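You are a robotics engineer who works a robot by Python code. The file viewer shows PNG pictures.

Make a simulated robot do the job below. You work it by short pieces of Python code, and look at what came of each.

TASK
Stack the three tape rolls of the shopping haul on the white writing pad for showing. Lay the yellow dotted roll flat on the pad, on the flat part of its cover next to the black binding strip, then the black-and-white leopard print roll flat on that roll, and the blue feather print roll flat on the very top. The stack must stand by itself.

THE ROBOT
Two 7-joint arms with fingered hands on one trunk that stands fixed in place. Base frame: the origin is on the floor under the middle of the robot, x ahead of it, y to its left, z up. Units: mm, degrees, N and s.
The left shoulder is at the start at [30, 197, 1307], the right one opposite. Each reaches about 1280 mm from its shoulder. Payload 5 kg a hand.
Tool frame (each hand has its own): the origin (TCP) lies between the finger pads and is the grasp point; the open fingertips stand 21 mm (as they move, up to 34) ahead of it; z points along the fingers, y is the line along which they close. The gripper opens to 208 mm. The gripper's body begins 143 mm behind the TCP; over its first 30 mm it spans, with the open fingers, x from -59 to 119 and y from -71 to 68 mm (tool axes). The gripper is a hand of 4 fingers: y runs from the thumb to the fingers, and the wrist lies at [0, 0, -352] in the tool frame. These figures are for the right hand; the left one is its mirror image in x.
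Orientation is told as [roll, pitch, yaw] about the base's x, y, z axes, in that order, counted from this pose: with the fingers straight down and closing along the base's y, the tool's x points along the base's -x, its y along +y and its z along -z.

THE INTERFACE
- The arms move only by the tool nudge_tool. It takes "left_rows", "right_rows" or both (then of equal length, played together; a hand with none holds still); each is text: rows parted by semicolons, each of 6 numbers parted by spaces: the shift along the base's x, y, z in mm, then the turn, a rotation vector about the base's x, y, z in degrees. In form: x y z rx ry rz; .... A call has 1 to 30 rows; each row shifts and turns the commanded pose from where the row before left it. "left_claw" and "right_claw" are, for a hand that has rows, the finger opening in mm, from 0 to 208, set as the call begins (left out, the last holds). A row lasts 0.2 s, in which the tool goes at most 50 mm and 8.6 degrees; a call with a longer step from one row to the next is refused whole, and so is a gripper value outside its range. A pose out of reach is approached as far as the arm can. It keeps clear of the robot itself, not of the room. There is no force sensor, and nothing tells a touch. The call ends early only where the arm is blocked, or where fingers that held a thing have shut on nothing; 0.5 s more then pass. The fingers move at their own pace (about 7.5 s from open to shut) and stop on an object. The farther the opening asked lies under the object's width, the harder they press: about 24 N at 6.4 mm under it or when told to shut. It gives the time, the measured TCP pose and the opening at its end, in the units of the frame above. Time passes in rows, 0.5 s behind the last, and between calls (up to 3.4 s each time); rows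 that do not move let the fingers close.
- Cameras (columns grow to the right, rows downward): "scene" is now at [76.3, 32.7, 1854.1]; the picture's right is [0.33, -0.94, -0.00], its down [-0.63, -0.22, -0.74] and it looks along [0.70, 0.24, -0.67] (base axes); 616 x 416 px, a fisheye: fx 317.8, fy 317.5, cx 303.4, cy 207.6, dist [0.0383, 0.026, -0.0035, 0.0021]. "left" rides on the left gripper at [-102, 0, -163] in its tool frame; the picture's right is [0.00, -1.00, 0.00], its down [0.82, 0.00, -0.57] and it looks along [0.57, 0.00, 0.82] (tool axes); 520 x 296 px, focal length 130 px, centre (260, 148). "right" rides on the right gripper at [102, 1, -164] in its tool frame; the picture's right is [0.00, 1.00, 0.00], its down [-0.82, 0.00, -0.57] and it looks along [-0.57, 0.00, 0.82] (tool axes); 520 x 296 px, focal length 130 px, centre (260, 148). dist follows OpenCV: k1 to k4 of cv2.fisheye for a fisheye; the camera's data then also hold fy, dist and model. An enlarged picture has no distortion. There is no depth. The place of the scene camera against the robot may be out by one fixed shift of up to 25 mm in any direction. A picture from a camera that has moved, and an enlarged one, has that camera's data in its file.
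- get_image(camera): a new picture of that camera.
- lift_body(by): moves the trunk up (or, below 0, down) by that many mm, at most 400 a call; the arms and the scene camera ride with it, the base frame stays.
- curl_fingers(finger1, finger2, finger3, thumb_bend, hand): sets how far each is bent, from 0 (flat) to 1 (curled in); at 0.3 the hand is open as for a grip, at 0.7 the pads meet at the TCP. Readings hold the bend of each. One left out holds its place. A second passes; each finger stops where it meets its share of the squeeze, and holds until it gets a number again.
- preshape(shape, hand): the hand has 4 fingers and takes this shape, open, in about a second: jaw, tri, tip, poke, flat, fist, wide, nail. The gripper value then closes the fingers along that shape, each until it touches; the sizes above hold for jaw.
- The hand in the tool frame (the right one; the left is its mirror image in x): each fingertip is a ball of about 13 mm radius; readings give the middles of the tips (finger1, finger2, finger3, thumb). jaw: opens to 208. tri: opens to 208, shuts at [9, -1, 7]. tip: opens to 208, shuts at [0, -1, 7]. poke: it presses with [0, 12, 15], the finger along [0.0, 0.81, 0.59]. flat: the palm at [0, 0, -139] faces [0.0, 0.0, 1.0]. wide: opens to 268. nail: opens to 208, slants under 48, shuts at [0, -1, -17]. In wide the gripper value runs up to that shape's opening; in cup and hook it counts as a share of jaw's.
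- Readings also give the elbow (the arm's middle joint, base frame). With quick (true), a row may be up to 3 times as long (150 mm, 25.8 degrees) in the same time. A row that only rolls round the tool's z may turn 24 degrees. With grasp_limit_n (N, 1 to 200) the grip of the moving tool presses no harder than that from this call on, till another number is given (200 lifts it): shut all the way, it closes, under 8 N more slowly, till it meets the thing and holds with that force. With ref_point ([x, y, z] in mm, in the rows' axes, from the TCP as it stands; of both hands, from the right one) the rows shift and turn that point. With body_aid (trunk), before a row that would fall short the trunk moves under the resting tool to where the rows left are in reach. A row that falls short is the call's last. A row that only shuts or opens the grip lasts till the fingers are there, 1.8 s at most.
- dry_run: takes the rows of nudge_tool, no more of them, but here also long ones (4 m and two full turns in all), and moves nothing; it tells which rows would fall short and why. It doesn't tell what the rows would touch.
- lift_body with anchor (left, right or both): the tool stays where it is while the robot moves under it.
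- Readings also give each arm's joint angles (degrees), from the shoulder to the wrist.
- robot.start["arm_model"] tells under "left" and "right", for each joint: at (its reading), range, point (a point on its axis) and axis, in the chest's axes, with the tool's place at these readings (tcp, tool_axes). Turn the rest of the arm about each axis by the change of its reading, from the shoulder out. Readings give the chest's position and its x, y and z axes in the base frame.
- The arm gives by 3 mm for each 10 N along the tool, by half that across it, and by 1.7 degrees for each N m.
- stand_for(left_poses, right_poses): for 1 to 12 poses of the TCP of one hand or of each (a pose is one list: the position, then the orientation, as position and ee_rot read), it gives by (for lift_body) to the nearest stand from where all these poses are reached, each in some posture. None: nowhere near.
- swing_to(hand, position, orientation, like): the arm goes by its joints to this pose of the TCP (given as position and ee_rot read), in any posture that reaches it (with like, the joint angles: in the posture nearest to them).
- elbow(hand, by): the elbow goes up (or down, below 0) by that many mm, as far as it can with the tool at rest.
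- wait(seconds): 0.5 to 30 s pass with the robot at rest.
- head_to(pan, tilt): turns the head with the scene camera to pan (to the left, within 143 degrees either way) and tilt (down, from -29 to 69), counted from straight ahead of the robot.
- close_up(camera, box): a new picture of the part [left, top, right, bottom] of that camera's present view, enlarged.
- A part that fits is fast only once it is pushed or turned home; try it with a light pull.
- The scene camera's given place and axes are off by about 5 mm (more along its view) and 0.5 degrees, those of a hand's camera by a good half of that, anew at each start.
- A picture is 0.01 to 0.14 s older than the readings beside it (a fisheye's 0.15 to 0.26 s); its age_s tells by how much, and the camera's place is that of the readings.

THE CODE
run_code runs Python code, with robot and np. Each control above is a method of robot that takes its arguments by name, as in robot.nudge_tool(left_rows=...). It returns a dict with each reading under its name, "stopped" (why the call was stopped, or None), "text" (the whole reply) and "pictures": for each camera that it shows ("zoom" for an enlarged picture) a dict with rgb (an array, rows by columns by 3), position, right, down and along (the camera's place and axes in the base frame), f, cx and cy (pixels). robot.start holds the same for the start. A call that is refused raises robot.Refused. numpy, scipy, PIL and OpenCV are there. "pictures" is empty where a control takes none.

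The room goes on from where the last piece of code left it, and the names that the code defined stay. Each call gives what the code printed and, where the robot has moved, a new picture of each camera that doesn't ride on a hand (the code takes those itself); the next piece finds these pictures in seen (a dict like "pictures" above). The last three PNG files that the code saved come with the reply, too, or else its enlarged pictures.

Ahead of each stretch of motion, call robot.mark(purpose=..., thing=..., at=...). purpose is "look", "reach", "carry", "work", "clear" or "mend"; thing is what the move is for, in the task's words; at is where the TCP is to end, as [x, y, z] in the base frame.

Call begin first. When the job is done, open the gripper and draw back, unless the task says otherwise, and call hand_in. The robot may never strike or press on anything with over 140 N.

Request:
begin()

```text
The code runs in /workdir/runs/start0.
t: 0.0
left_position: [734.8, 181.4, 1043.1]
left_ee_rot: [0.1, 0.1, 0.1]
left_opening: 207.9
left_shape: jaw
left_bend: [0.3, 0.3, 0.3, 0.3]
left_fingertips: [[-37.2, 116.6, 7.9], [-0.1, 117.3, 7.9], [37.2, 117.0, 7.9], [-0.1, -120.0, 5.6]]
left_joint angles: [-16.9, 41.3, -19.3, 91.1, -9.7, 50.2, 98.4]
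left_elbow: [366.2, 227.7, 1649.7]
right_position: [539.0, -441.9, 1057.7]
right_ee_rot: [0.1, 0.1, 0.0]
right_opening: 208.1
right_shape: jaw
right_bend: [0.3, 0.3, 0.3, 0.3]
right_fingertips: [[37.1, 116.2, 9.1], [0.2, 116.1, 9.3], [-36.8, 115.8, 8.6], [0.4, -118.4, 5.4]]
right_joint angles: [18.6, 16.9, -2.6, 114.6, -26.2, 44.0, -92.7]
right_elbow: [200.6, -404.6, 1706.8]
trunk travel left (down, up): [-159.0, 331.0]
chest position: [4.8, -1.8, 1304.2]
chest axes: [[1.0, -0.0002, -0.0038], [0.0002, 1.0, 0.0009], [0.0038, -0.0009, 1.0]]
head pan, tilt: [19.1, 41.9]
at 0 s; pictures: scene
```

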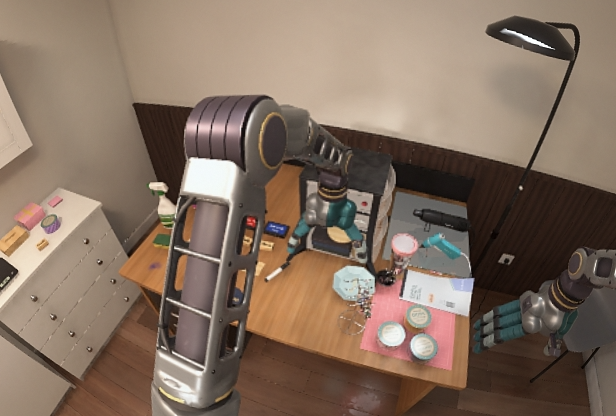

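```python
print(robot.start.keys())
print({k:v for k,v in robot.start['pictures']['scene'].items() if k!='rgb'})
print(robot.start['arm_model'])
r=robot.close_up(camera='scene',box=[340,240,490,380])
print({k:v for k,v in r['pictures']['zoom'].items() if k!='rgb'})
z1=r['pictures']['zoom']
r=robot.close_up(camera='scene',box=[100,120,500,416])
```

```text
dict_keys(['stopped', 'text', 't', 'left_position', 'left_ee_rot', 'left_opening', 'left_shape', 'left_bend', 'left_fingertips', 'left_joint angles', 'left_elbow', 'right_position', 'right_ee_rot', 'right_opening', 'right_shape', 'right_bend', 'right_fingertips', 'right_joint angles', 'right_elbow', 'trunk travel left (down, up)', 'chest position', 'chest axes', 'head pan, tilt', 'pictures', 'arm_model'])
{'position': array([  76.3,   32.7, 1854.1]), 'right': array([ 0.3278, -0.9447, -0.0021]), 'down': array([-0.6336, -0.2182, -0.7423]), 'along': array([ 0.7008,  0.2447, -0.6701]), 'f': 317.8, 'cx': 303.4, 'cy': 207.6, 'fy': 317.5, 'dist': array([ 0.0383,  0.026 , -0.0035,  0.0021]), 'model': 'fisheye', 'age_s': 0.213}
{'left': {'at': [-16.93, 41.33, -19.27, 91.13, -9.73, 50.18, 98.42], 'range': [[-129.0, 129.0], [-84.0, 118.0], [-147.0, 147.0], [2.0, 147.0], [-164.0, 164.0], [-115.0, 115.0], [-172.0, 172.0]], 'point': [[25.6, 136.9, -165.5], [25.0, 198.1, 1.6], [115.2, 209.2, 112.7], [359.3, 230.3, 345.1], [495.0, 217.6, 288.1], [724.5, 183.6, 97.4], [724.9, 183.5, 27.4]], 'axis': [[-0.0036, 0.3438, 0.9391], [0.2925, 0.8984, -0.3277], [-0.6288, -0.0775, -0.7737], [0.0384, 0.9907, -0.1305], [-0.7641, 0.1133, 0.6351], [0.1466, 0.9892, 0.0], [-0.0068, 0.001, 1.0]], 'slides': [False, False, False, False, False, False, False], 'tcp': [726.9, 183.2, -254.7], 'tool_axes': [[-1.0, 0.0002, -0.0068], [0.0002, 1.0, -0.001], [0.0068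, -0.001, -1.0]]}, 'right': {'at': [18.57, 16.9, -2.61, 114.61, -26.18, 44.0, -92.74], 'range': [[-129.0, 129.0], [-84.0, 118.0], [-147.0, 147.0], [2.0, 147.0], [-164.0, 164.0], [-115.0, 115.0], [-172.0, 172.0]], 'point': [[25.6, -134.8, -165.3], [25.0, -195.7, 2.0], [64.1, -255.1, 126.6], [193.7, -403.7, 400.7], [319.2, -428.8, 326.8], [528.9, -439.0, 112.2], [529.4, -439.0, 42.2]], 'axis': [[0.0036, 0.3421, -0.9397], [0.3172, 0.8908, 0.3255], [0.2723, -0.4143, 0.8685], [0.3581, 0.8814, 0.3081], [0.6986, -0.034, -0.7147], [0.0481, 0.9988, -0.0005], [0.0066, -0.0009, -1.0]], 'slides': [False, False, False, False, False, False, False], 'tcp': [531.3, -439.3, -240.0], 'tool_axes': [[-1.0, 0.0002, -0.0066], [0.0002, 1.0, -0.0009], [0.0066, -0.0009, -1.0]]}}
{'position': array([  76.3,   32.7, 1854.1]), 'right': array([ 0.3278, -0.9447, -0.0021]), 'down': array([-0.6336, -0.2182, -0.7423]), 'along': array([ 0.7008,  0.2447, -0.6701]), 'f': 1022.0, 'cx': -118.9, 'cy': -84.4, 'age_s': 0.213}
at 0 s; pictures: 002_zoom.png, 003_zoom.png
```

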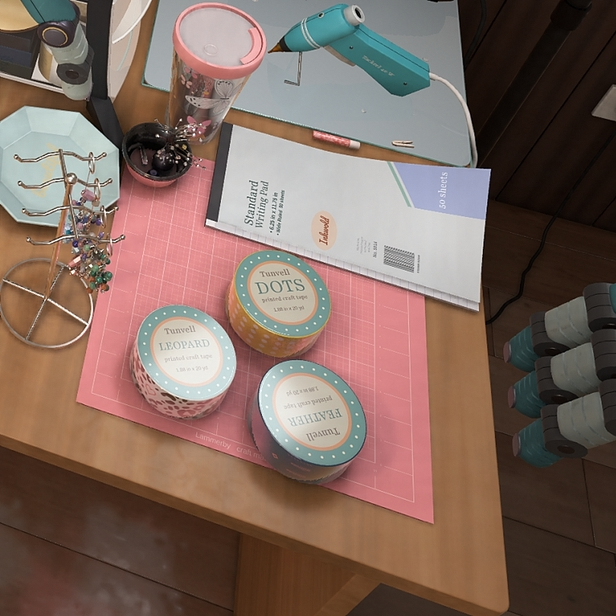

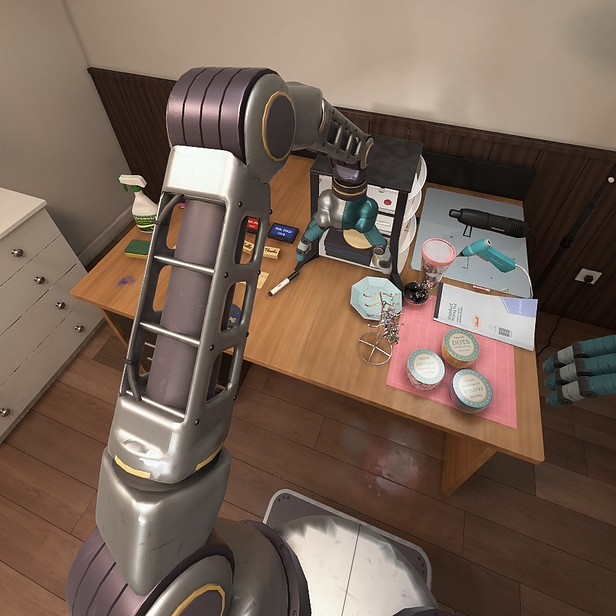

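```python
from PIL import Image
import cv2
def info(p): return {k:v for k,v in p.items() if k!='rgb'}
def save(p,name,s=1):
    im=Image.fromarray(p['rgb'] if isinstance(p,dict) else p)
    if s!=1: im=im.resize((int(im.width*s),int(im.height*s)),Image.LANCZOS)
    im.save(name)
L0=robot.get_image(camera='left')['pictures']['left']
R0=robot.get_image(camera='right')['pictures']['right']
print(info(L0),info(R0))
save(L0,'L0.png',2);save(R0,'R0.png',2)
z2=robot.close_up(camera='scene',box=[368,295,448,375])['pictures']['zoom']
save(z2,'z2.png',1.6)
print(info(z2), z2['rgb'].shape)
```

```text
{'position': array([ 836.1,  181.7, 1207.3]), 'right': array([ 0.0045, -1.    , -0.0014]), 'down': array([-0.8191, -0.0045,  0.5736]), 'along': array([-0.5736, -0.0014, -0.8191]), 'f': 129.7, 'cx': 260.0, 'cy': 148.0, 'age_s': 0.109} {'position': array([ 436.9, -441.4, 1223.5]), 'right': array([5.2e-03, 1.0e+00, 3.0e-04]), 'down': array([ 0.8209, -0.0045,  0.5711]), 'along': array([ 0.5711, -0.0028, -0.8209]), 'f': 129.7, 'cx': 260.0, 'cy': 148.0, 'age_s': 0.076}
{'position': array([  76.3,   32.7, 1854.1]), 'right': array([ 0.3278, -0.9447, -0.0021]), 'down': array([-0.6336, -0.2182, -0.7423]), 'along': array([ 0.7008,  0.2447, -0.6701]), 'f': 1878.4, 'cx': -386.7, 'cy': -535.6, 'age_s': 0.213} (616, 616, 3)
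at 0 s; pictures: L0.png, R0.png, z2.png
```

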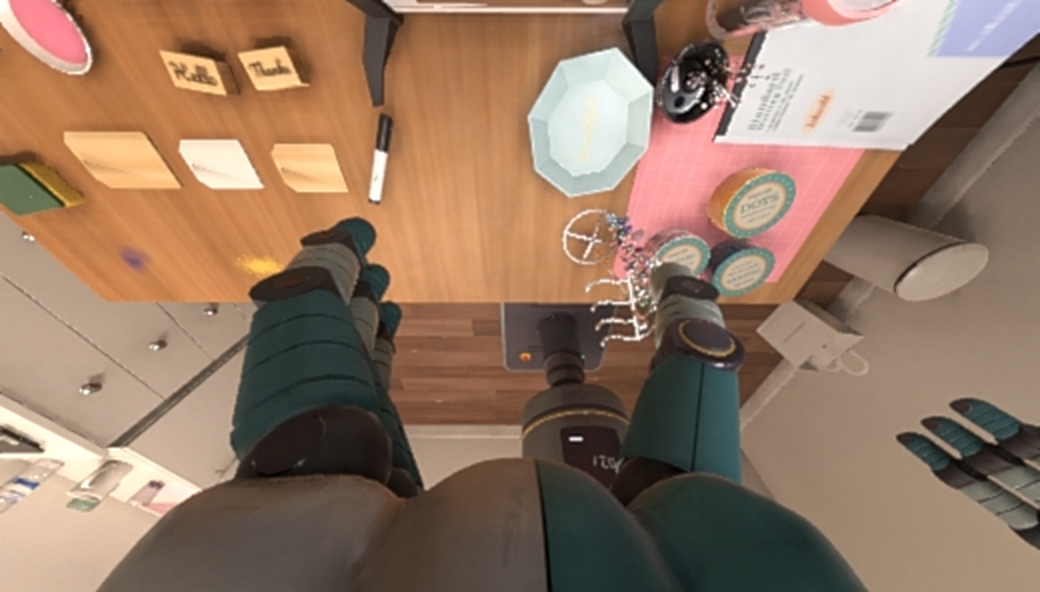

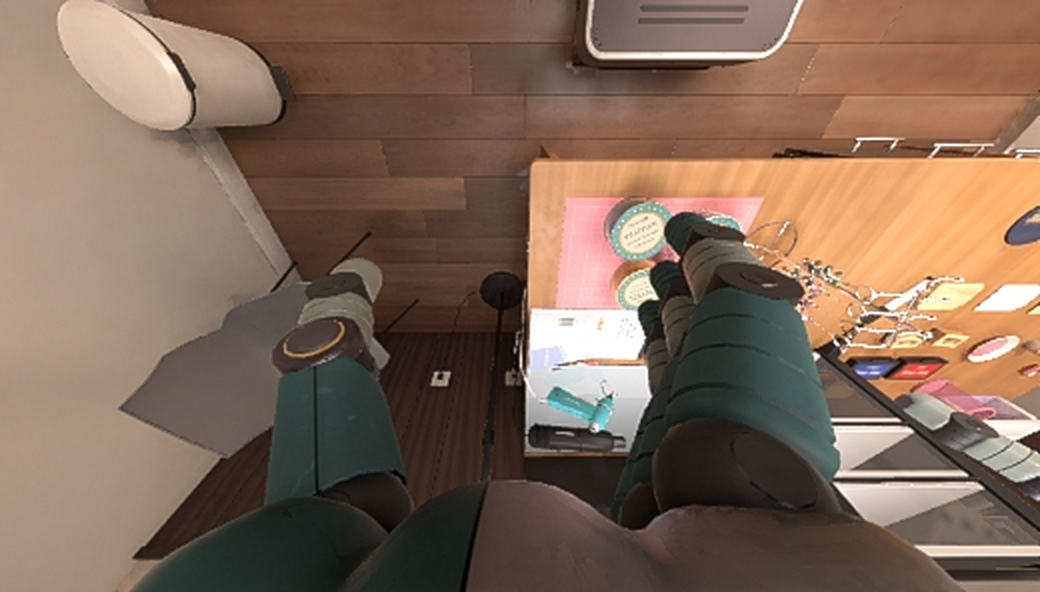

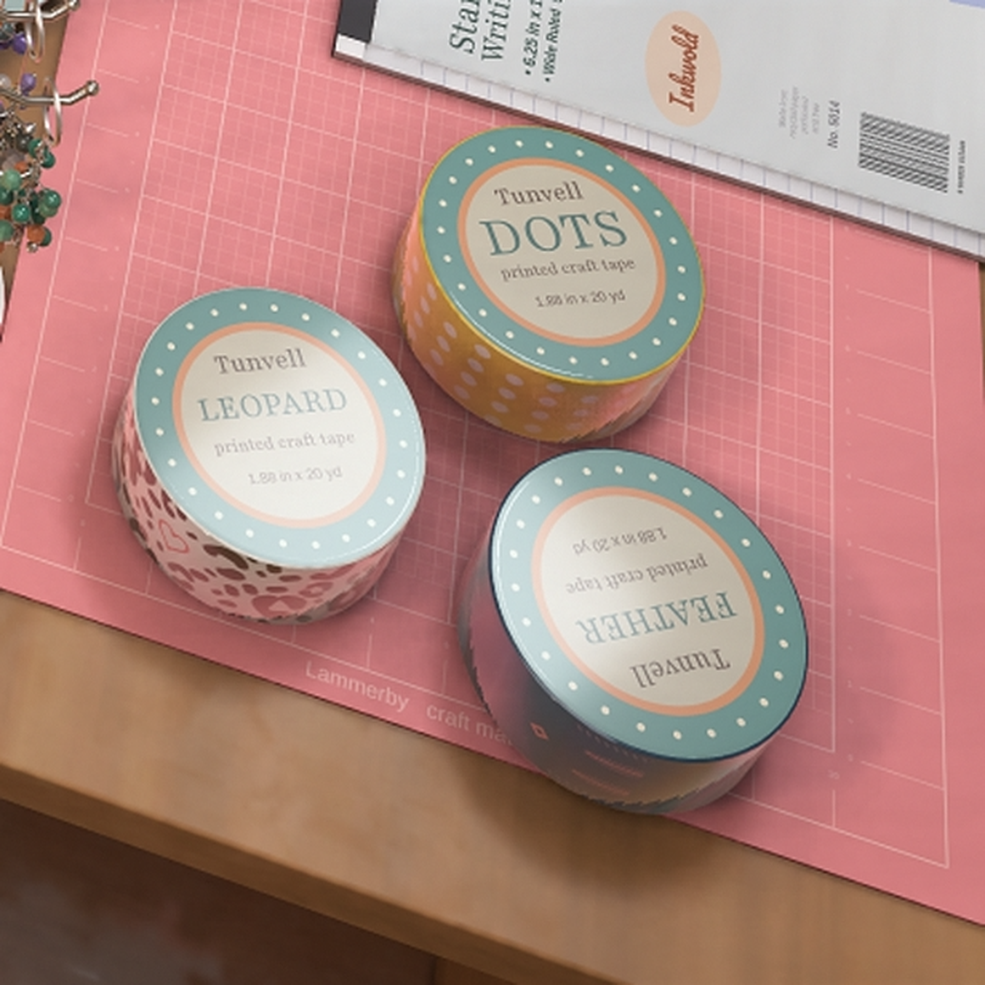

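```python
Lz=robot.close_up(camera='left',box=[300,40,420,160])['pictures']['zoom']
Rz=robot.close_up(camera='right',box=[255,75,385,205])['pictures']['zoom']
z3=robot.close_up(camera='scene',box=[385,245,485,335])['pictures']['zoom']
for p in (Lz,Rz,z3): print(info(p),p['rgb'].shape)
save(Lz,'Lz.png',2);save(Rz,'Rz.png',2);save(z3,'z3.png',1.6)
```

```text
{'position': array([ 836.1,  181.7, 1207.3]), 'right': array([ 0.0045, -1.    , -0.0014]), 'down': array([-0.8191, -0.0045,  0.5736]), 'along': array([-0.5736, -0.0014, -0.8191]), 'f': 319.9, 'cx': 13.3, 'cy': 266.4, 'age_s': 0.109} (296, 520, 3)
{'position': array([ 436.9, -441.4, 1223.5]), 'right': array([5.2e-03, 1.0e+00, 3.0e-04]), 'down': array([ 0.8209, -0.0045,  0.5711]), 'along': array([ 0.5711, -0.0028, -0.8209]), 'f': 295.3, 'cx': 123.4, 'cy': 166.2, 'age_s': 0.076} (296, 520, 3)
{'position': array([  76.3,   32.7, 1854.1]), 'right': array([ 0.3278, -0.9447, -0.0021]), 'down': array([-0.6336, -0.2182, -0.7423]), 'along': array([ 0.7008,  0.2447, -0.6701]), 'f': 1532.0, 'cx': -402.6, 'cy': -142.2, 'age_s': 0.213} (616, 616, 3)
at 0 s; pictures: Lz.png, Rz.png, z3.png
```

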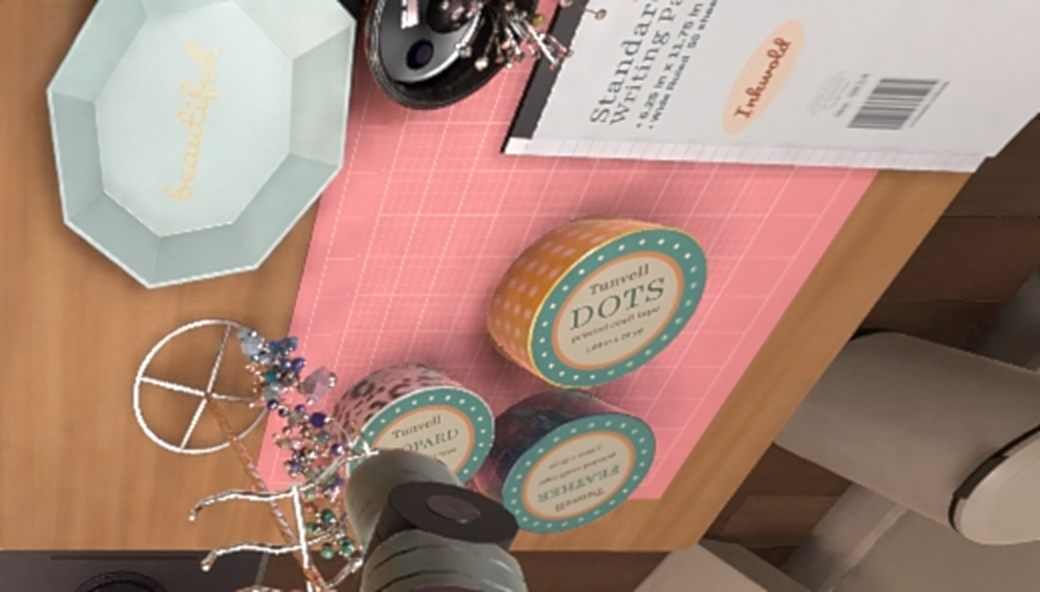

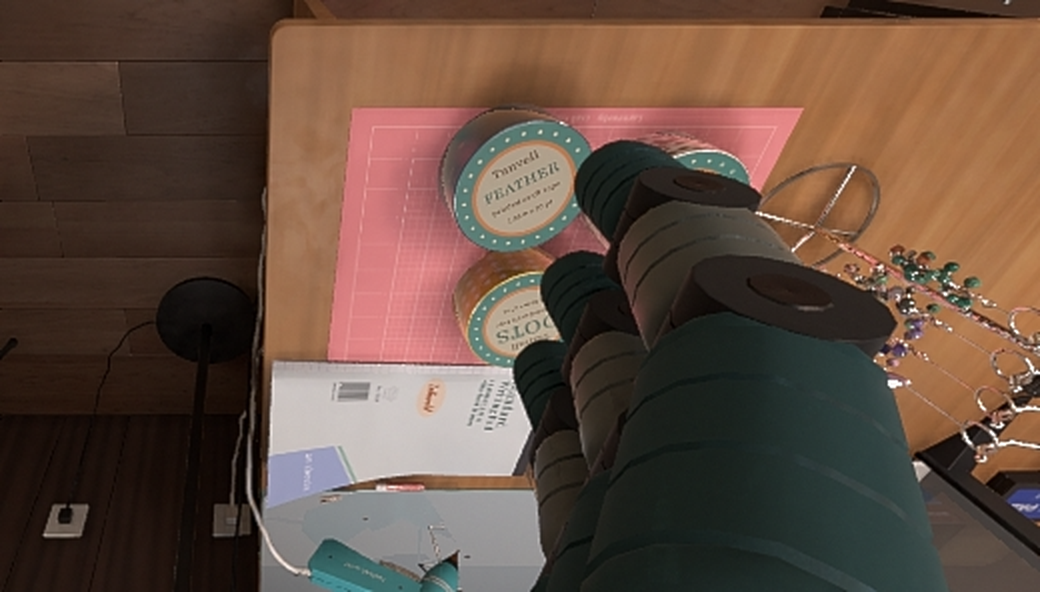

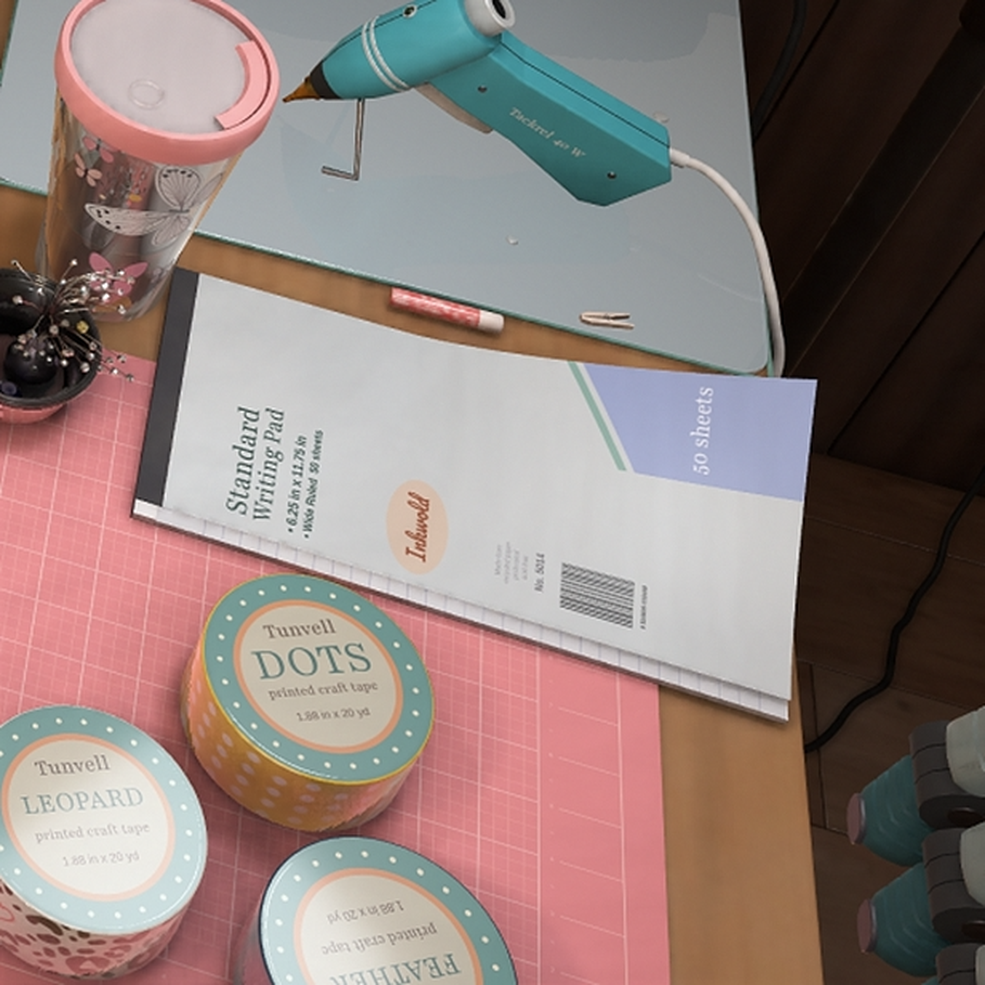

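```python
def ray(p,u,v):
    if 'dist' in p:
        K=np.array([[p['f'],0,p['cx']],[0,p['fy'],p['cy']],[0,0,1]])
        x,y=cv2.fisheye.undistortPoints(np.array([[[u,v]]],float),K,np.array(p['dist']))[0,0]
    else: x=(u-p['cx'])/p['f'];y=(v-p['cy'])/p['f']
    d=x*np.array(p['right'])+y*np.array(p['down'])+np.array(p['along'])
    return np.array(p['position'],float),d/np.linalg.norm(d)
def proj(p,P):
    P=np.atleast_2d(P)-p['position']
    c=np.stack([P@p['right'],P@p['down'],P@p['along']],1)
    if 'dist' in p:
        K=np.array([[p['f'],0,p['cx']],[0,p['fy'],p['cy']],[0,0,1]])
        return cv2.fisheye.projectPoints(c[None],np.zeros(3),np.zeros(3),K,np.array(p['dist']))[0][0]
    return np.stack([p['cx']+p['f']*c[:,0]/c[:,2],p['cy']+p['f']*c[:,1]/c[:,2]],1)
def tri(obs):
    A=np.zeros((3,3));b=np.zeros(3);rs=[]
    for p,u,v in obs:
        o,d=ray(p,u,v);M=np.eye(3)-np.outer(d,d);A+=M;b+=M@o;rs.append((o,M))
    X=np.linalg.solve(A,b)
    return X.round(1),[round(float(np.linalg.norm(M@(X-o))),1) for o,M in rs]
def onz(p,u,v,z):
    o,d=ray(p,u,v);return (o+d*(z-o[2])/d[2]).round(1)
pts={'matNR':[(z1,433,522),(Lz,330,249),(Rz,176.5,54)],
'matNL':[(z1,77,402),(Rz,401.5,54)],
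'padNL':[(z3,132/1.6,516/1.6),(Lz,251.5,76.5)],
'padNR':[(z3,788/1.6,720/1.6),(Lz,487.5,85.5),(Rz,136,180.5)],
'feather':[(z2,648/1.6,603/1.6),(Lz,289.5,236.5),(Rz,261,92.5)],
'dots':[(z2,562/1.6,254/1.6),(Lz,309.5,153.5)],
'ink':[(z3,417/1.6,527/1.6),(Lz,381.5,38.5),(Rz,215.5,198.5)],
'barcode':[(z3,597/1.6,595/1.6),(Lz,446.5,52),(Rz,176.5,196)],
'standbase':[(z1,47,301),(Lz,104,196.5),(Rz,410,108)],
}
for k,o in pts.items():
    print(k,tri(o), tri(o[1:]) if len(o)>2 else '')
```

```text
matNR (array([ 560.3, -355.5,  753.5]), [11.8, 8.4, 7.1]) (array([ 554.1, -357.5,  745.7]), [3.0, 3.0])
matNL (array([564.1, -11.9, 754.4]), [7.9, 7.9]) 
padNL (array([ 808.7, -105.9,  772.3]), [8.8, 8.8]) 
padNR (array([ 802.7, -413.5,  755.2]), [13.3, 10.3, 5.9]) (array([ 797.5, -415.8,  749. ]), [4.4, 4.4])
feather (array([ 607.7, -230.7,  796.6]), [11.8, 6.4, 7.7]) (array([ 601.7, -231.8,  790. ]), [1.3, 1.3])
dots (array([ 729.4, -190.3,  806.4]), [8.1, 8.1]) 
ink (array([ 849.7, -246.7,  757.6]), [13.1, 9.9, 5.7]) (array([ 844.7, -248.1,  751.4]), [4.0, 4.0])
barcode (array([ 837.8, -329.3,  760.8]), [12.8, 10.9, 5.4]) (array([ 832.9, -331.2,  755. ]), [5.2, 5.2])
standbase (array([653.2,  44.7, 762.9]), [12.9, 4.0, 11.0]) (array([646.3,  45.8, 753.5]), [1.0, 1.0])
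at 0 s; pictures: none, as the robot has not moved
```

```python
def zoom(cam,box): return robot.close_up(camera=cam,box=box)['pictures']['zoom']
La=zoom('left',[320,75,408,125]); Lb=zoom('left',[310,105,398,155]); Ra=zoom('right',[265,88,353,138])
save(La,'La.png',2);save(Lb,'Lb.png',2);save(Ra,'Ra.png',2)
for p in (La,Lb,Ra): print(p['f'],p['cx'],p['cy'])
```

```text
766.4 -354.5 431.6
766.4 -295.5 254.4
766.4 -29.5 354.8
at 0 s; pictures: La.png, Lb.png, Ra.png
```

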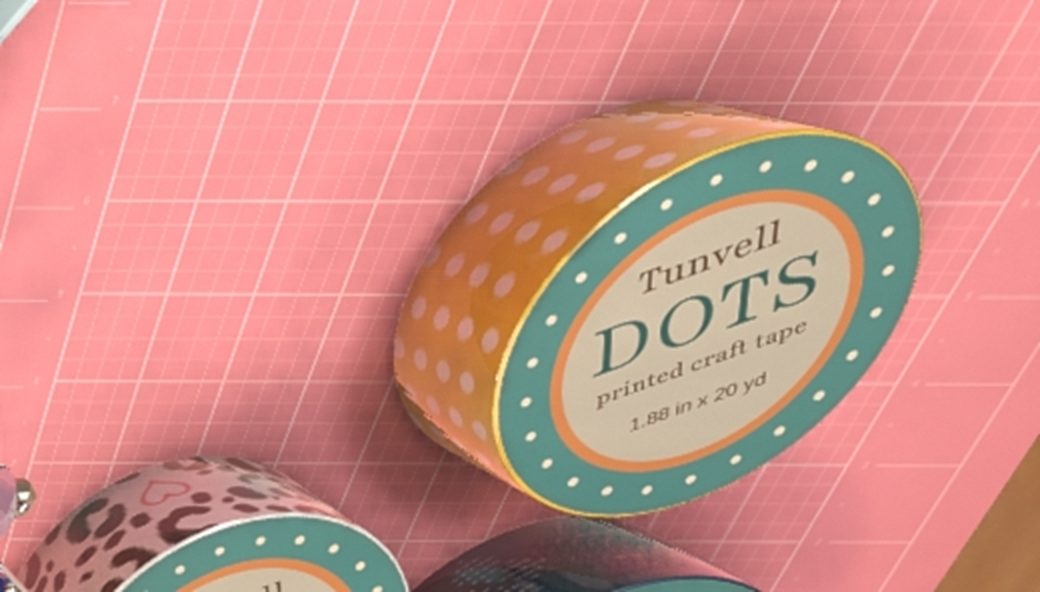

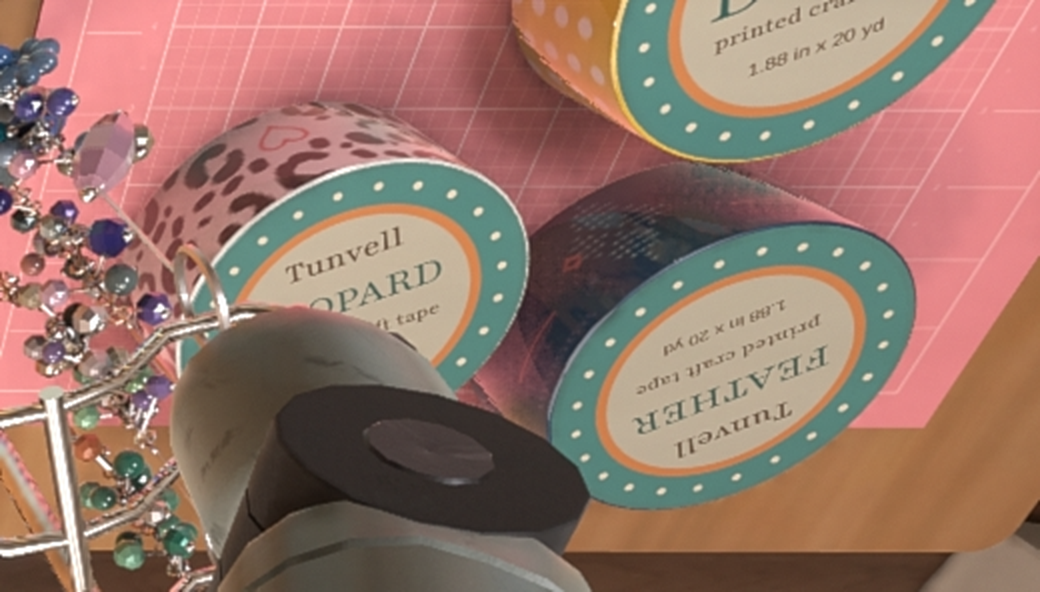

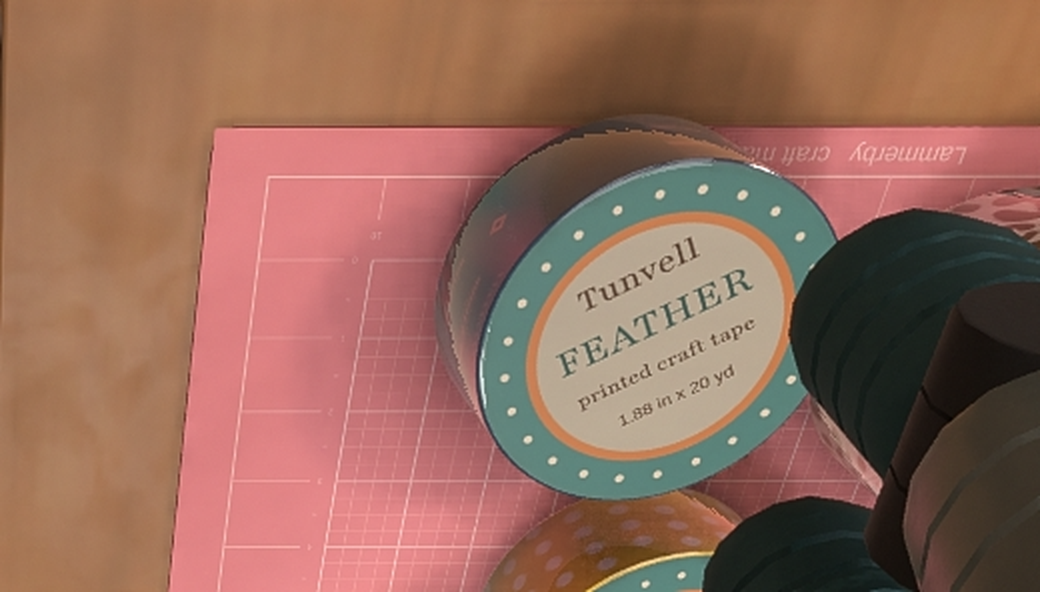

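```python
Lc=zoom('left',[345,10,465,80]); Rb=zoom('right',[255,142,343,192]); Rc=zoom('right',[350,85,490,185])
save(Lc,'Lc.png',2);save(Rb,'Rb.png',2);save(Rc,'Rc.png',2)
```

```text
at 0 s; pictures: Lc.png, Rb.png, Rc.png
```

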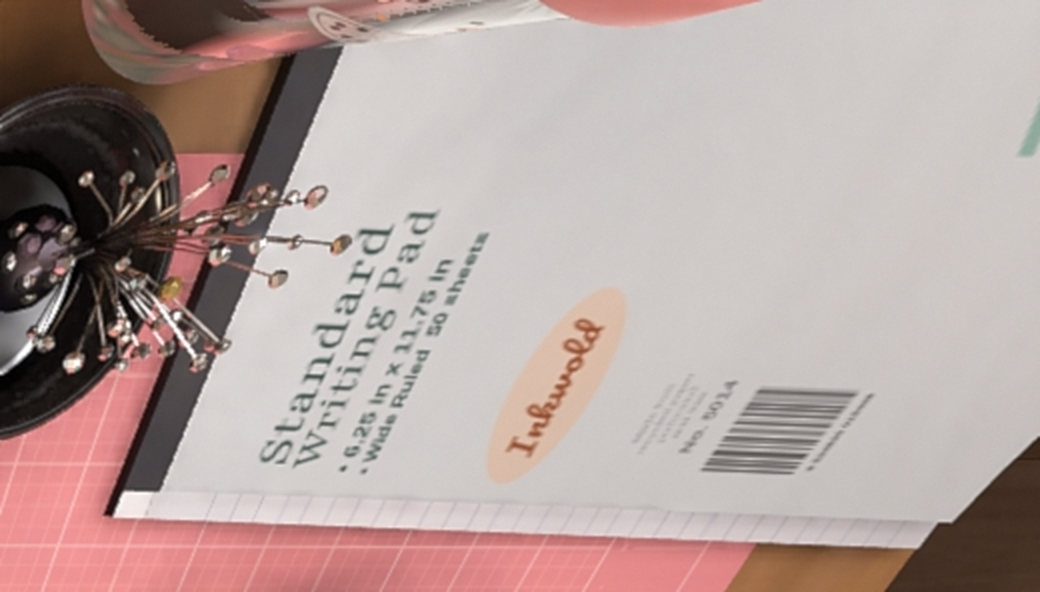

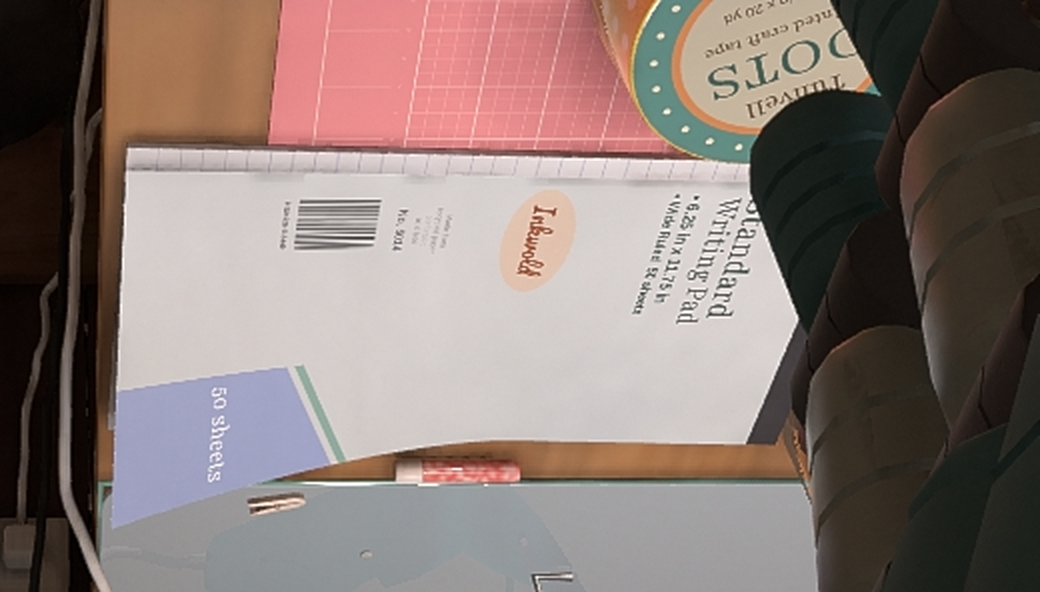

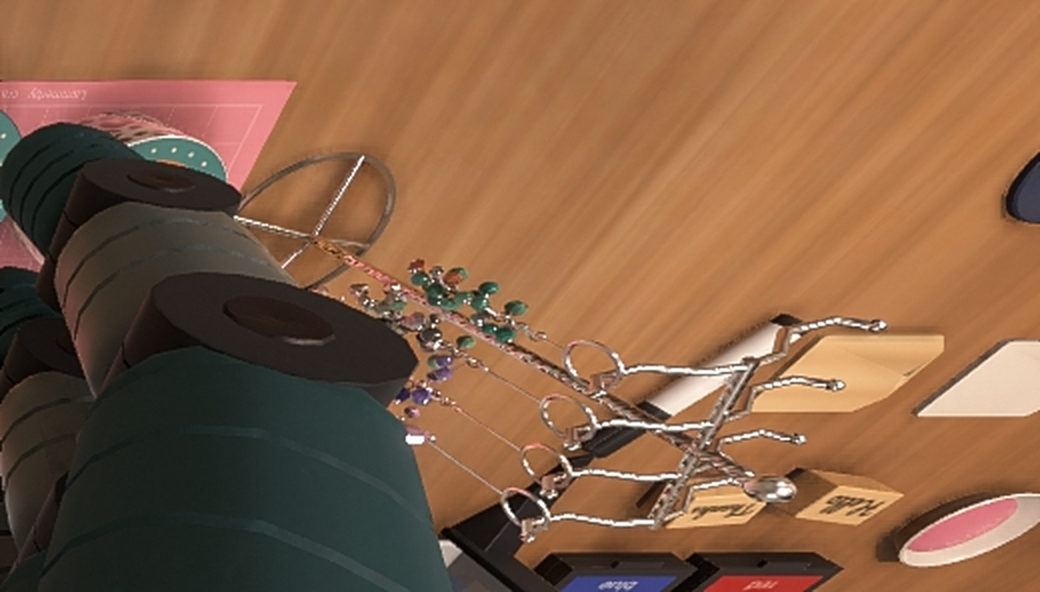

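```python
from scipy.optimize import least_squares
from scipy.spatial.transform import Rotation as Rot
def s2(p,u,v): return (p,(u+.5)/2-.5,(v+.5)/2-.5)
def s16(p,u,v): return (p,(u+.5)/1.6-.5,(v+.5)/1.6-.5)
for p in (z1,z2,z3): p['cam']='S'
for p in (L0,Lz,La,Lb,Lc): p['cam']='L'
for p in (R0,Rz,Ra,Rb,Rc): p['cam']='R'
S0=robot.start['pictures']['scene'];S0['cam']='S'
P={'matNR':[s2(Lb,925,428),s2(Ra,217,128),(z1,433,522)],
'matO':[s2(Lb,896,392),s2(Ra,269,178),s16(z2,947,866)],
'matI':[s2(Ra,372,261),s16(z2,833,751)],
'matNL':[s2(Rc,297,82),(z1,77,402)],
'padNL':[s2(Lc,113,516),s16(z2,335,52)],
'bindN':[s2(Lc,160,491),s16(z2,368,43)],
'padNR':[s2(Lc,918,548),s2(Rb,127,149),s16(z3,788,719)],
'covNR':[s2(Lc,951,522),s2(Rb,125,171),s16(z3,790,700)],
'b1':[s2(Lc,702,470),s2(Rb,381,200),s16(z3,560,607)],
'b2':[s2(Lc,761,388),s2(Rb,373,247),s16(z3,565,562)],
'b3':[s2(Lc,860,392),s2(Rb,294,249),s16(z3,635,582)],
'b4':[s2(Lc,790,474),s2(Rb,301,200),s16(z3,631,628)],
'green':[s2(Lc,1025,155),s2(Rb,299,367),s16(z3,622,470)],
'bul1':[s2(Lc,342,468),s2(Rb,697,198),s16(z3,291,531)],
'bul2':[s2(Lc,363,472),s2(Rb,679,196),s16(z3,305,536)],
'padFL':[s2(Rb,772,445),s16(z3,176,268)],
'bindF':[s2(Rb,747,443),s16(z3,199,273)],
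'covFR':[s2(Rb,111,528),s16(z3,817,380)],
'standbase':[s2(Rc,313,238),(z1,47,301),s2(Lz,208,393)],
}
# white dots on labels
def dots(p,c,zt,rmin=38,rmax=54):
    im=p['rgb'].astype(float)
    g=im[...,0]
    th=cv2.morphologyEx(g.astype(np.uint8),cv2.MORPH_TOPHAT,cv2.getStructuringElement(cv2.MORPH_ELLIPSE,(11,11)))
    n,lab,st,cen=cv2.connectedComponentsWithStats((th>45).astype(np.uint8))
    out=[]
    for i in range(1,n):
        if 6<=st[i,4]<=60 and max(st[i,2],st[i,3])<=10:
            u,v=cen[i]
            ring=[im[int(round(np.clip(v+6*np.sin(a),0,im.shape[0]-1))),int(round(np.clip(u+6*np.cos(a),0,im.shape[1]-1)))] for a in np.linspace(0,6.28,8,endpoint=False)]
            ring=np.median(ring,0)
            if ring[1]-ring[0]>8:
                X=onz(p,u,v,zt)
                if rmin-14<np.linalg.norm(X[:2]-c)<rmax+8: out.append((u,v))
    return np.array(out)
def fitc(X):
    A=np.c_[2*X[:,:2],np.ones(len(X))];s=np.linalg.lstsq(A,(X[:,:2]**2).sum(1),rcond=None)[0]
    r=np.sqrt(s[2]+s[0]**2+s[1]**2);return s[:2],r,np.abs(np.linalg.norm(X[:,:2]-s[:2],axis=1)-r).max()
C={}
for name,views in {'dots':[s16(z2,562,254),s2(La,707,326),s2(Rb,775,45)],'feather':[s16(z2,648,603),s2(Lb,732,371),s2(Ra,661,336)],'leo':[s16(z2,279,426),s2(Lb,355,305)]}.items():
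    C[name]=[]
    for p,u,v in views:
        c=onz(p,u,v,797)[:2];d=dots(p,c,797)
        X=np.array([onz(p,a,b,797) for a,b in d])
        print(name,p['cam'],len(d),fitc(X))
        C[name].append((p,d))
```

```text
dots S 24 (array([ 743.92846153, -198.17268943]), np.float64(43.23213657512016), np.float64(0.13103764132159768))
dots L 24 (array([ 719.82466577, -189.41978626]), np.float64(42.210782579742336), np.float64(0.1934369242396201))
dots R 9 (array([ 723.44320135, -193.58485993]), np.float64(48.51759570241175), np.float64(4.664853568777261))
feather S 20 (array([ 622.26061956, -232.71390734]), np.float64(44.08454090274707), np.float64(0.15487642405097546))
feather L 24 (array([ 601.34759437, -224.17798717]), np.float64(43.05345030895165), np.float64(0.1519504970810246))
feather R 22 (array([ 603.80759219, -232.99074459]), np.float64(44.23781045264144), np.float64(7.224216126705073))
leo S 15 (array([ 643.18670841, -106.63678192]), np.float64(43.239984020720954), np.float64(0.14468262008801958))
leo L 13 (array([ 620.93281228, -100.77840442]), np.float64(42.16050943442767), np.float64(0.11814550204795893))
at 0 s; pictures: none, as the robot has not moved
```

```python
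def adj(p,x):
    q=dict(p);Rm=Rot.from_rotvec(np.radians(x[3:6])).as_matrix()
    q['position']=p['position']+x[:3]
    for k in ('right','down','along'): q[k]=Rm@p[k]
    return q
# drop outlier dots
for name in C:
    for i,(p,d) in enumerate(C[name]):
        while True:
            X=np.array([onz(p,a,b,797) for a,b in d]);c,r,e=fitc(X)
            if e<0.6: break
            es=[fitc(np.delete(X,j,0))[2] for j in range(len(X))]
            d=np.delete(d,int(np.argmin(es)),0)
        C[name][i]=(p,d);print(name,p['cam'],len(d),c,r)
names=list(P);cn=list(C)
x0=np.r_[np.zeros(18),np.concatenate([tri(P[k])[0] for k in names]),[723,-194,795,43],[603,-230,795,43],[623,-104,795,43]]
def onzf(p,uv,z):
    d=((uv[:,0]-p['cx'])/p['f'])[:,None]*p['right']+((uv[:,1]-p['cy'])/p['f'])[:,None]*p['down']+p['along']
    return p['position']+d*((z-p['position'][2])/d[:,2])[:,None]
def res(x):
    cams={'S':x[:6],'L':x[6:12],'R':x[12:18]}
    r=list(x[:3]/13)+list(x[3:6]/.4)+list(x[6:9]/2.5)+list(x[9:12]/.3)+list(x[12:15]/2.5)+list(x[15:18]/.3)
    Xs=x[18:18+3*len(names)].reshape(-1,3)
    for k,X in zip(names,Xs):
        for p,u,v in P[k]:
            r+=list((proj(adj(p,cams[p['cam']]),X)[0]-[u,v])/0.8)
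    r+=list((Xs[1:4,2]-Xs[0,2])/0.3)
    cs=x[18+3*len(names):].reshape(-1,4)
    for k,c in zip(cn,cs):
        for p,d in C[k]:
            X=onzf(adj(p,cams[p['cam']]),d,c[2])
            r+=list((np.linalg.norm(X[:,:2]-c[:2],axis=1)-c[3])/0.6)
    return np.array(r)
sol=least_squares(res,x0,loss='soft_l1');x=sol.x
np.set_printoptions(suppress=True,precision=2,linewidth=150)
cams={'S':x[:6],'L':x[6:12],'R':x[12:18]};print(cams,sol.cost)
for k,X in zip(names,x[18:18+3*len(names)].reshape(-1,3)): print(k,X)
for k,c in zip(cn,x[18+3*len(names):].reshape(-1,4)): print(k,c)
cov=np.linalg.inv(sol.jac.T@sol.jac);print(np.sqrt(np.diag(cov))[-12:])
```

```text
dots S 24 [ 743.92846153 -198.17268943] 43.23213657512016
dots L 24 [ 719.82466577 -189.41978626] 42.210782579742336
dots R 8 [ 724.65245205 -200.36663293] 42.38124255160419
feather S 20 [ 622.26061956 -232.71390734] 44.08454090274707
feather L 24 [ 601.34759437 -224.17798717] 43.05345030895165
feather R 21 [ 604.37177208 -234.01873524] 43.69082277761762
leo S 15 [ 643.18670841 -106.63678192] 43.239984020720954
leo L 13 [ 620.93281228 -100.77840442] 42.16050943442767
{'S': array([-12.1 ,  -2.01,  -5.71,  -0.08,   0.36,   0.22]), 'L': array([ 2.84, -1.33,  2.49, -0.14, -0.07,  0.05]), 'R': array([-1.98,  1.44, -2.02, -0.14, -0.02,  0.29])} 15.122500151506772
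matNR [ 553.92 -359.12  747.63]
matO [ 568.05 -341.75  747.53]
matI [ 593.5 -306.3  747.6]
matNL [553.12 -11.9  747.65]
padNL [ 806.62 -115.64  751.1 ]
bindN [ 814.42 -127.85  752.6 ]
padNR [ 798.21 -414.66  751.43]
covNR [ 806.68 -415.25  754.63]
b1 [ 821.71 -314.44  754.23]
b2 [ 845.21 -315.4   756.03]
b3 [ 844.29 -347.26  758.04]
b4 [ 820.8  -345.97  754.71]
green [ 902.51 -340.72  765.17]
bul1 [ 821.63 -189.4   752.47]
bul2 [ 820.62 -196.63  753.02]
padFL [ 965.94 -120.85  751.26]
bindF [ 965.33 -132.6   751.75]
covFR [ 957.   -419.43  805.02]
standbase [649.04  42.68 756.37]
dots [ 721.85 -197.56  794.08   42.9 ]
feather [ 601.6  -232.64  794.23   43.73]
leo [ 621.53 -106.95  794.57   42.87]
[3.19 2.5  4.33 0.29 3.04 2.52 4.29 0.29 3.07 2.38 4.26 0.32]
at 0 s; pictures: none, as the robot has not moved
```

```python
def A(p): return adj(p,cams[p['cam']])
def ortho(p,z,xr=(500,1100),yr=(-470,130),s=1.6):
    xs=np.arange(xr[1],xr[0],-1/s);ys=np.arange(yr[1],yr[0],-1/s)
    Y,X=np.meshgrid(ys,xs);uv=proj(p,np.c_[X.ravel(),Y.ravel(),np.full(X.size,z)]).astype(np.float32)
    im=cv2.remap(p['rgb'],uv[:,0].reshape(X.shape),uv[:,1].reshape(X.shape),cv2.INTER_CUBIC)
    for gx in range(int(np.ceil(xr[0]/50))*50,xr[1]+1,50):
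        v=int((xr[1]-gx)*s);cv2.line(im,(0,v),(12,v),(255,255,0),1);cv2.putText(im,str(gx),(14,v+4),0,.4,(255,255,0))
        for gy in range(int(np.ceil(yr[0]/50))*50,yr[1]+1,50):
            u=int((yr[1]-gy)*s);cv2.circle(im,(u,v),1,(0,0,255),-1)
    for gy in range(int(np.ceil(yr[0]/50))*50,yr[1]+1,50):
        u=int((yr[1]-gy)*s);cv2.putText(im,str(gy),(u-14,12),0,.4,(255,255,0))
    return im
save(ortho(A(z1),751),'o1.png')
# outer radii
for nm,c,pp in [('dots',(721.85,-197.56),[(419,215),(705,295),(530,125),(590,383)]),('leo',(621.5,-107),[(133,390),(426,465),(245,288),(315,566)]),('fea',(601.6,-232.6),[(488,555),(808,650),(605,448),(690,763)])]:
    print(nm,[np.linalg.norm(onz(A(z2),*s16(z2,*q)[1:],794.3)[:2]-c).round(1) for q in pp])
z4=zoom('scene',[325,215,455,345]);z4['cam']='S';save(z4,'z4.png',1.6)
Ld=zoom('left',[300,0,470,96]);Ld['cam']='L';save(Ld,'Ld.png',2)
```

```text
dots [np.float64(50.8), np.float64(50.8), np.float64(50.3), np.float64(50.7)]
leo [np.float64(50.7), np.float64(50.7), np.float64(49.8), np.float64(49.7)]
fea [np.float64(52.1), np.float64(51.5), np.float64(51.2), np.float64(52.3)]
at 0 s; pictures: o1.png, z4.png, Ld.png
```

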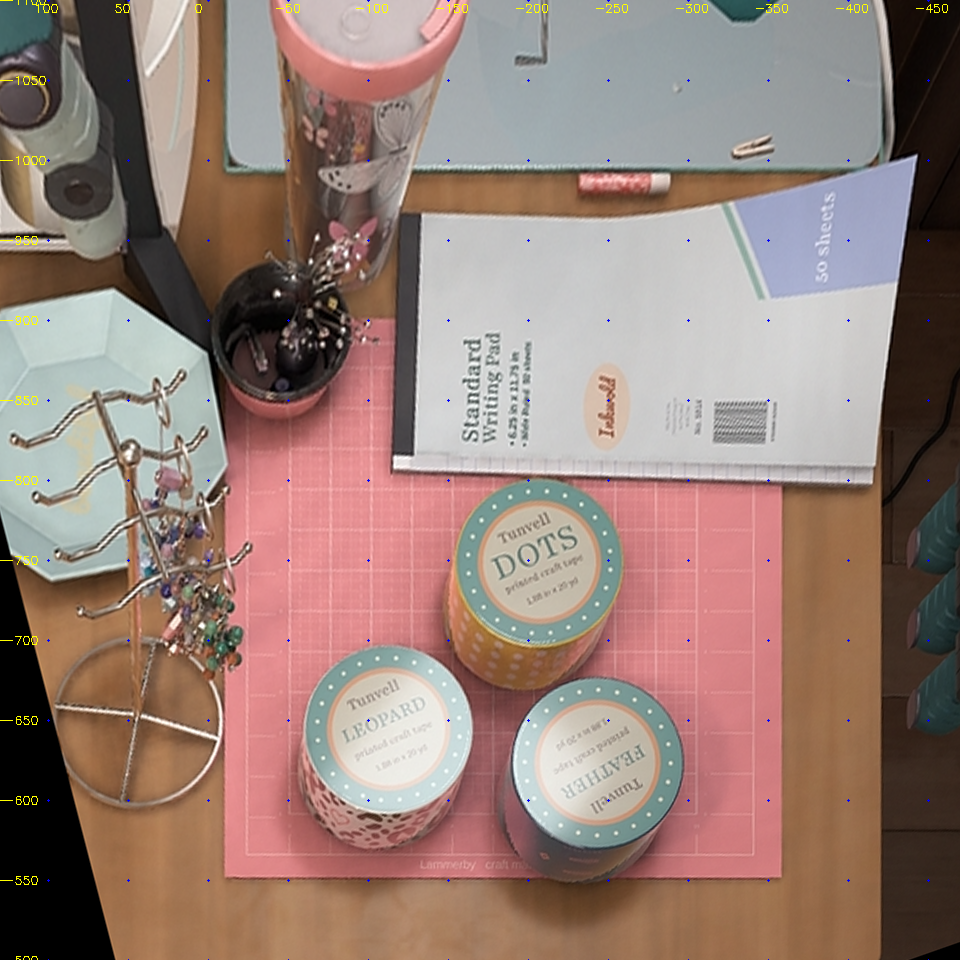

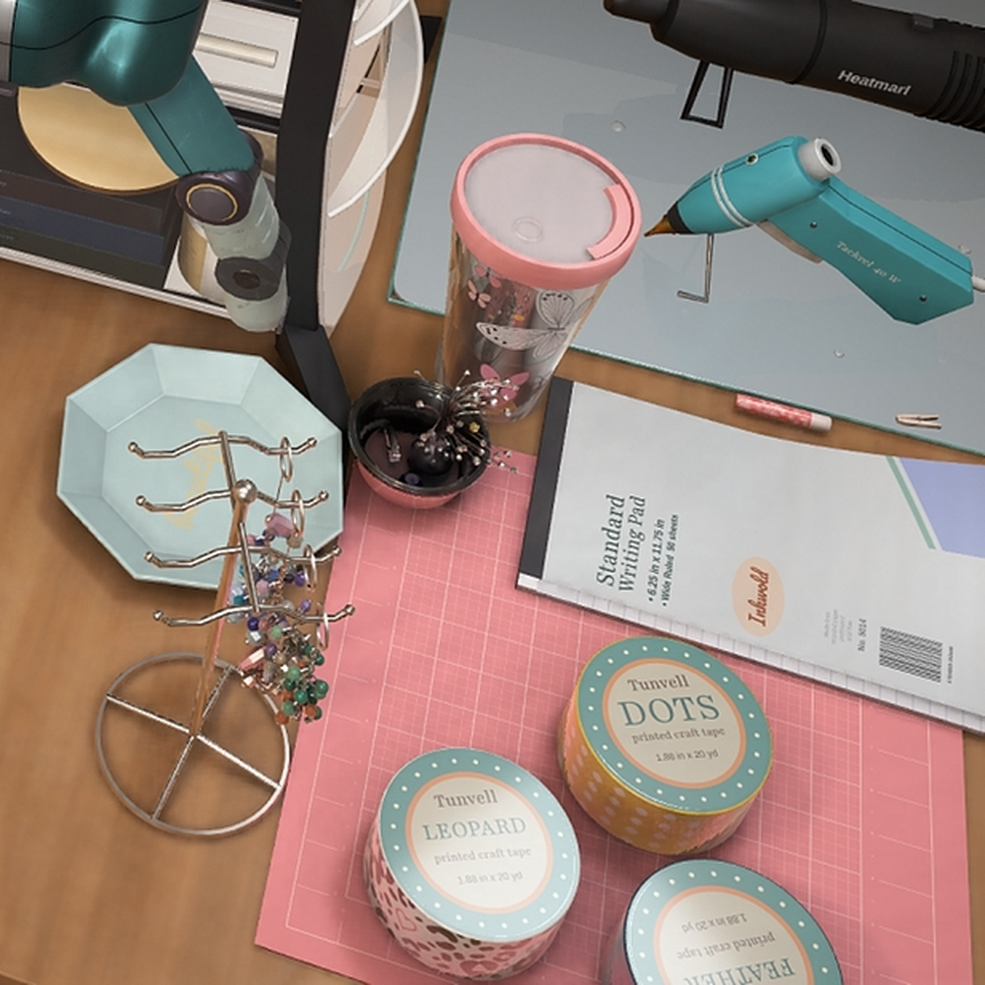

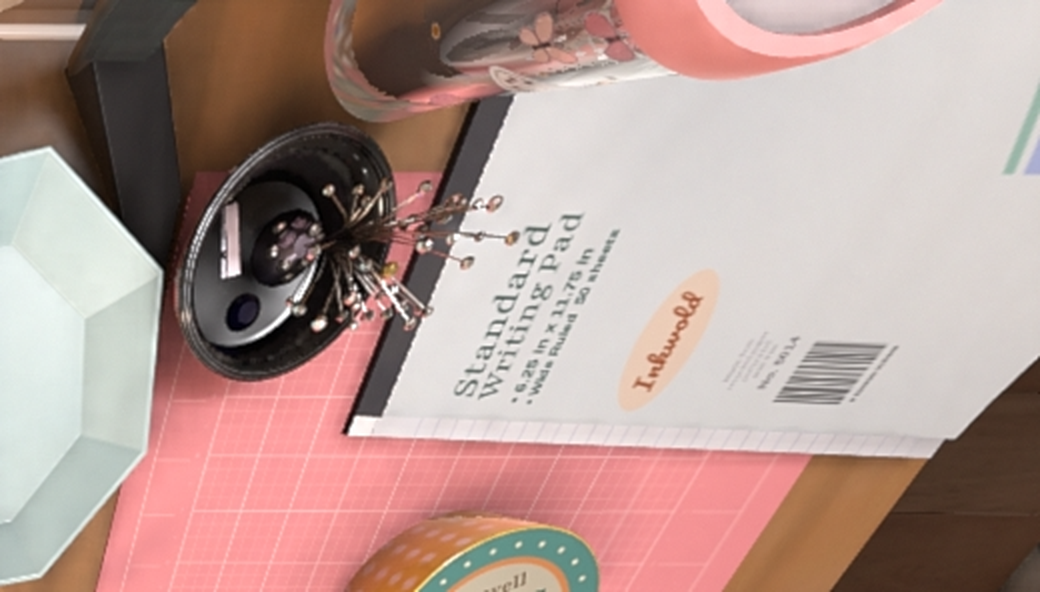

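```python
def T(*obs): return tri([(A(p),u,v) for p,u,v in obs])
for a,b in zip([(350,610),(335,551),(323,497),(311,444),(245,492),(158,615),(134,448)],[(598,384),(573,437),(547,487),(528,532),(770,489),(880,326),(780,490)]):
    print('hook',T(s16(z4,*a),s2(Rc,*b)))
# tumbler
for z in (746,):
    X=np.array([onz(A(Ld),*s2(Ld,*q)[1:],z) for q in [(333,5),(324,50),(335,95),(365,118),(400,120)]]);print('base',fitc(X))
for z in (890,900,910,920,930,940):
    X=np.array([onz(A(z4),*s16(z4,*q)[1:],z) for q in [(455,190),(480,147),(540,133),(600,153),(640,210),(622,252),(560,268),(490,246)]]);print(z,fitc(X))
print('gun top',T(s16(z4,826,156),s2(Rz,440,592)), 'nozzle',T(s16(z4,645,235),s2(Rz,458,549)))
print('pins',T(s16(z4,514,469),s2(Ld,410,325)),T(s16(z4,511,390),s2(Ld,496,203)))
z5=zoom('scene',[455,230,616,380]);z5['cam']='S';save(z5,'z5.png',1.6)
z6=zoom('scene',[275,140,415,300]);z6['cam']='S';save(z6,'z6.png',1.6)
```

```text
hook (array([622.8, -14.1, 961.7]), [1.9, 1.9])
hook (array([652.1,  -2. , 961. ]), [2.0, 2.0])
hook (array([681.5,   8.7, 960.3]), [1.3, 1.3])
hook (array([710.2,  19.8, 960.8]), [1.0, 1.0])
hook (array([651.5,  44.9, 991.7]), [0.2, 0.2])
hook (array([591.5,  70.3, 963.5]), [0.2, 0.2])
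hook (array([675.6, 102.7, 966.6]), [0.1, 0.1])
base (array([953.69, -82.78]), np.float64(33.92931743994305), np.float64(0.6202327428945225))
890 (array([984.65, -84.5 ]), np.float64(54.48851969848497), np.float64(1.9000039697049687))
900 (array([975.03, -83.29]), np.float64(53.94010159721546), np.float64(1.8532598506877562))
910 (array([965.45, -82.1 ]), np.float64(53.360977827989416), np.float64(1.8578218793995518))
920 (array([955.84, -80.86]), np.float64(52.7976215829625), np.float64(1.8181895042159866))
930 (array([946.23, -79.7 ]), np.float64(52.224975455723076), np.float64(1.7891740498839894))
940 (array([936.62, -78.49]), np.float64(51.64638944802519), np.float64(1.7710685957368923))
gun top (array([1069.3, -234.9,  862.3]), [27.5, 27.5]) nozzle (array([1105.9, -167. ,  751. ]), [0.7, 0.7])
pins (array([850.7, -96.8, 797.5]), [2.1, 2.1]) (array([884.2, -87. , 829.4]), [0.5, 0.5])
at 0 s; pictures: z5.png, z6.png
```

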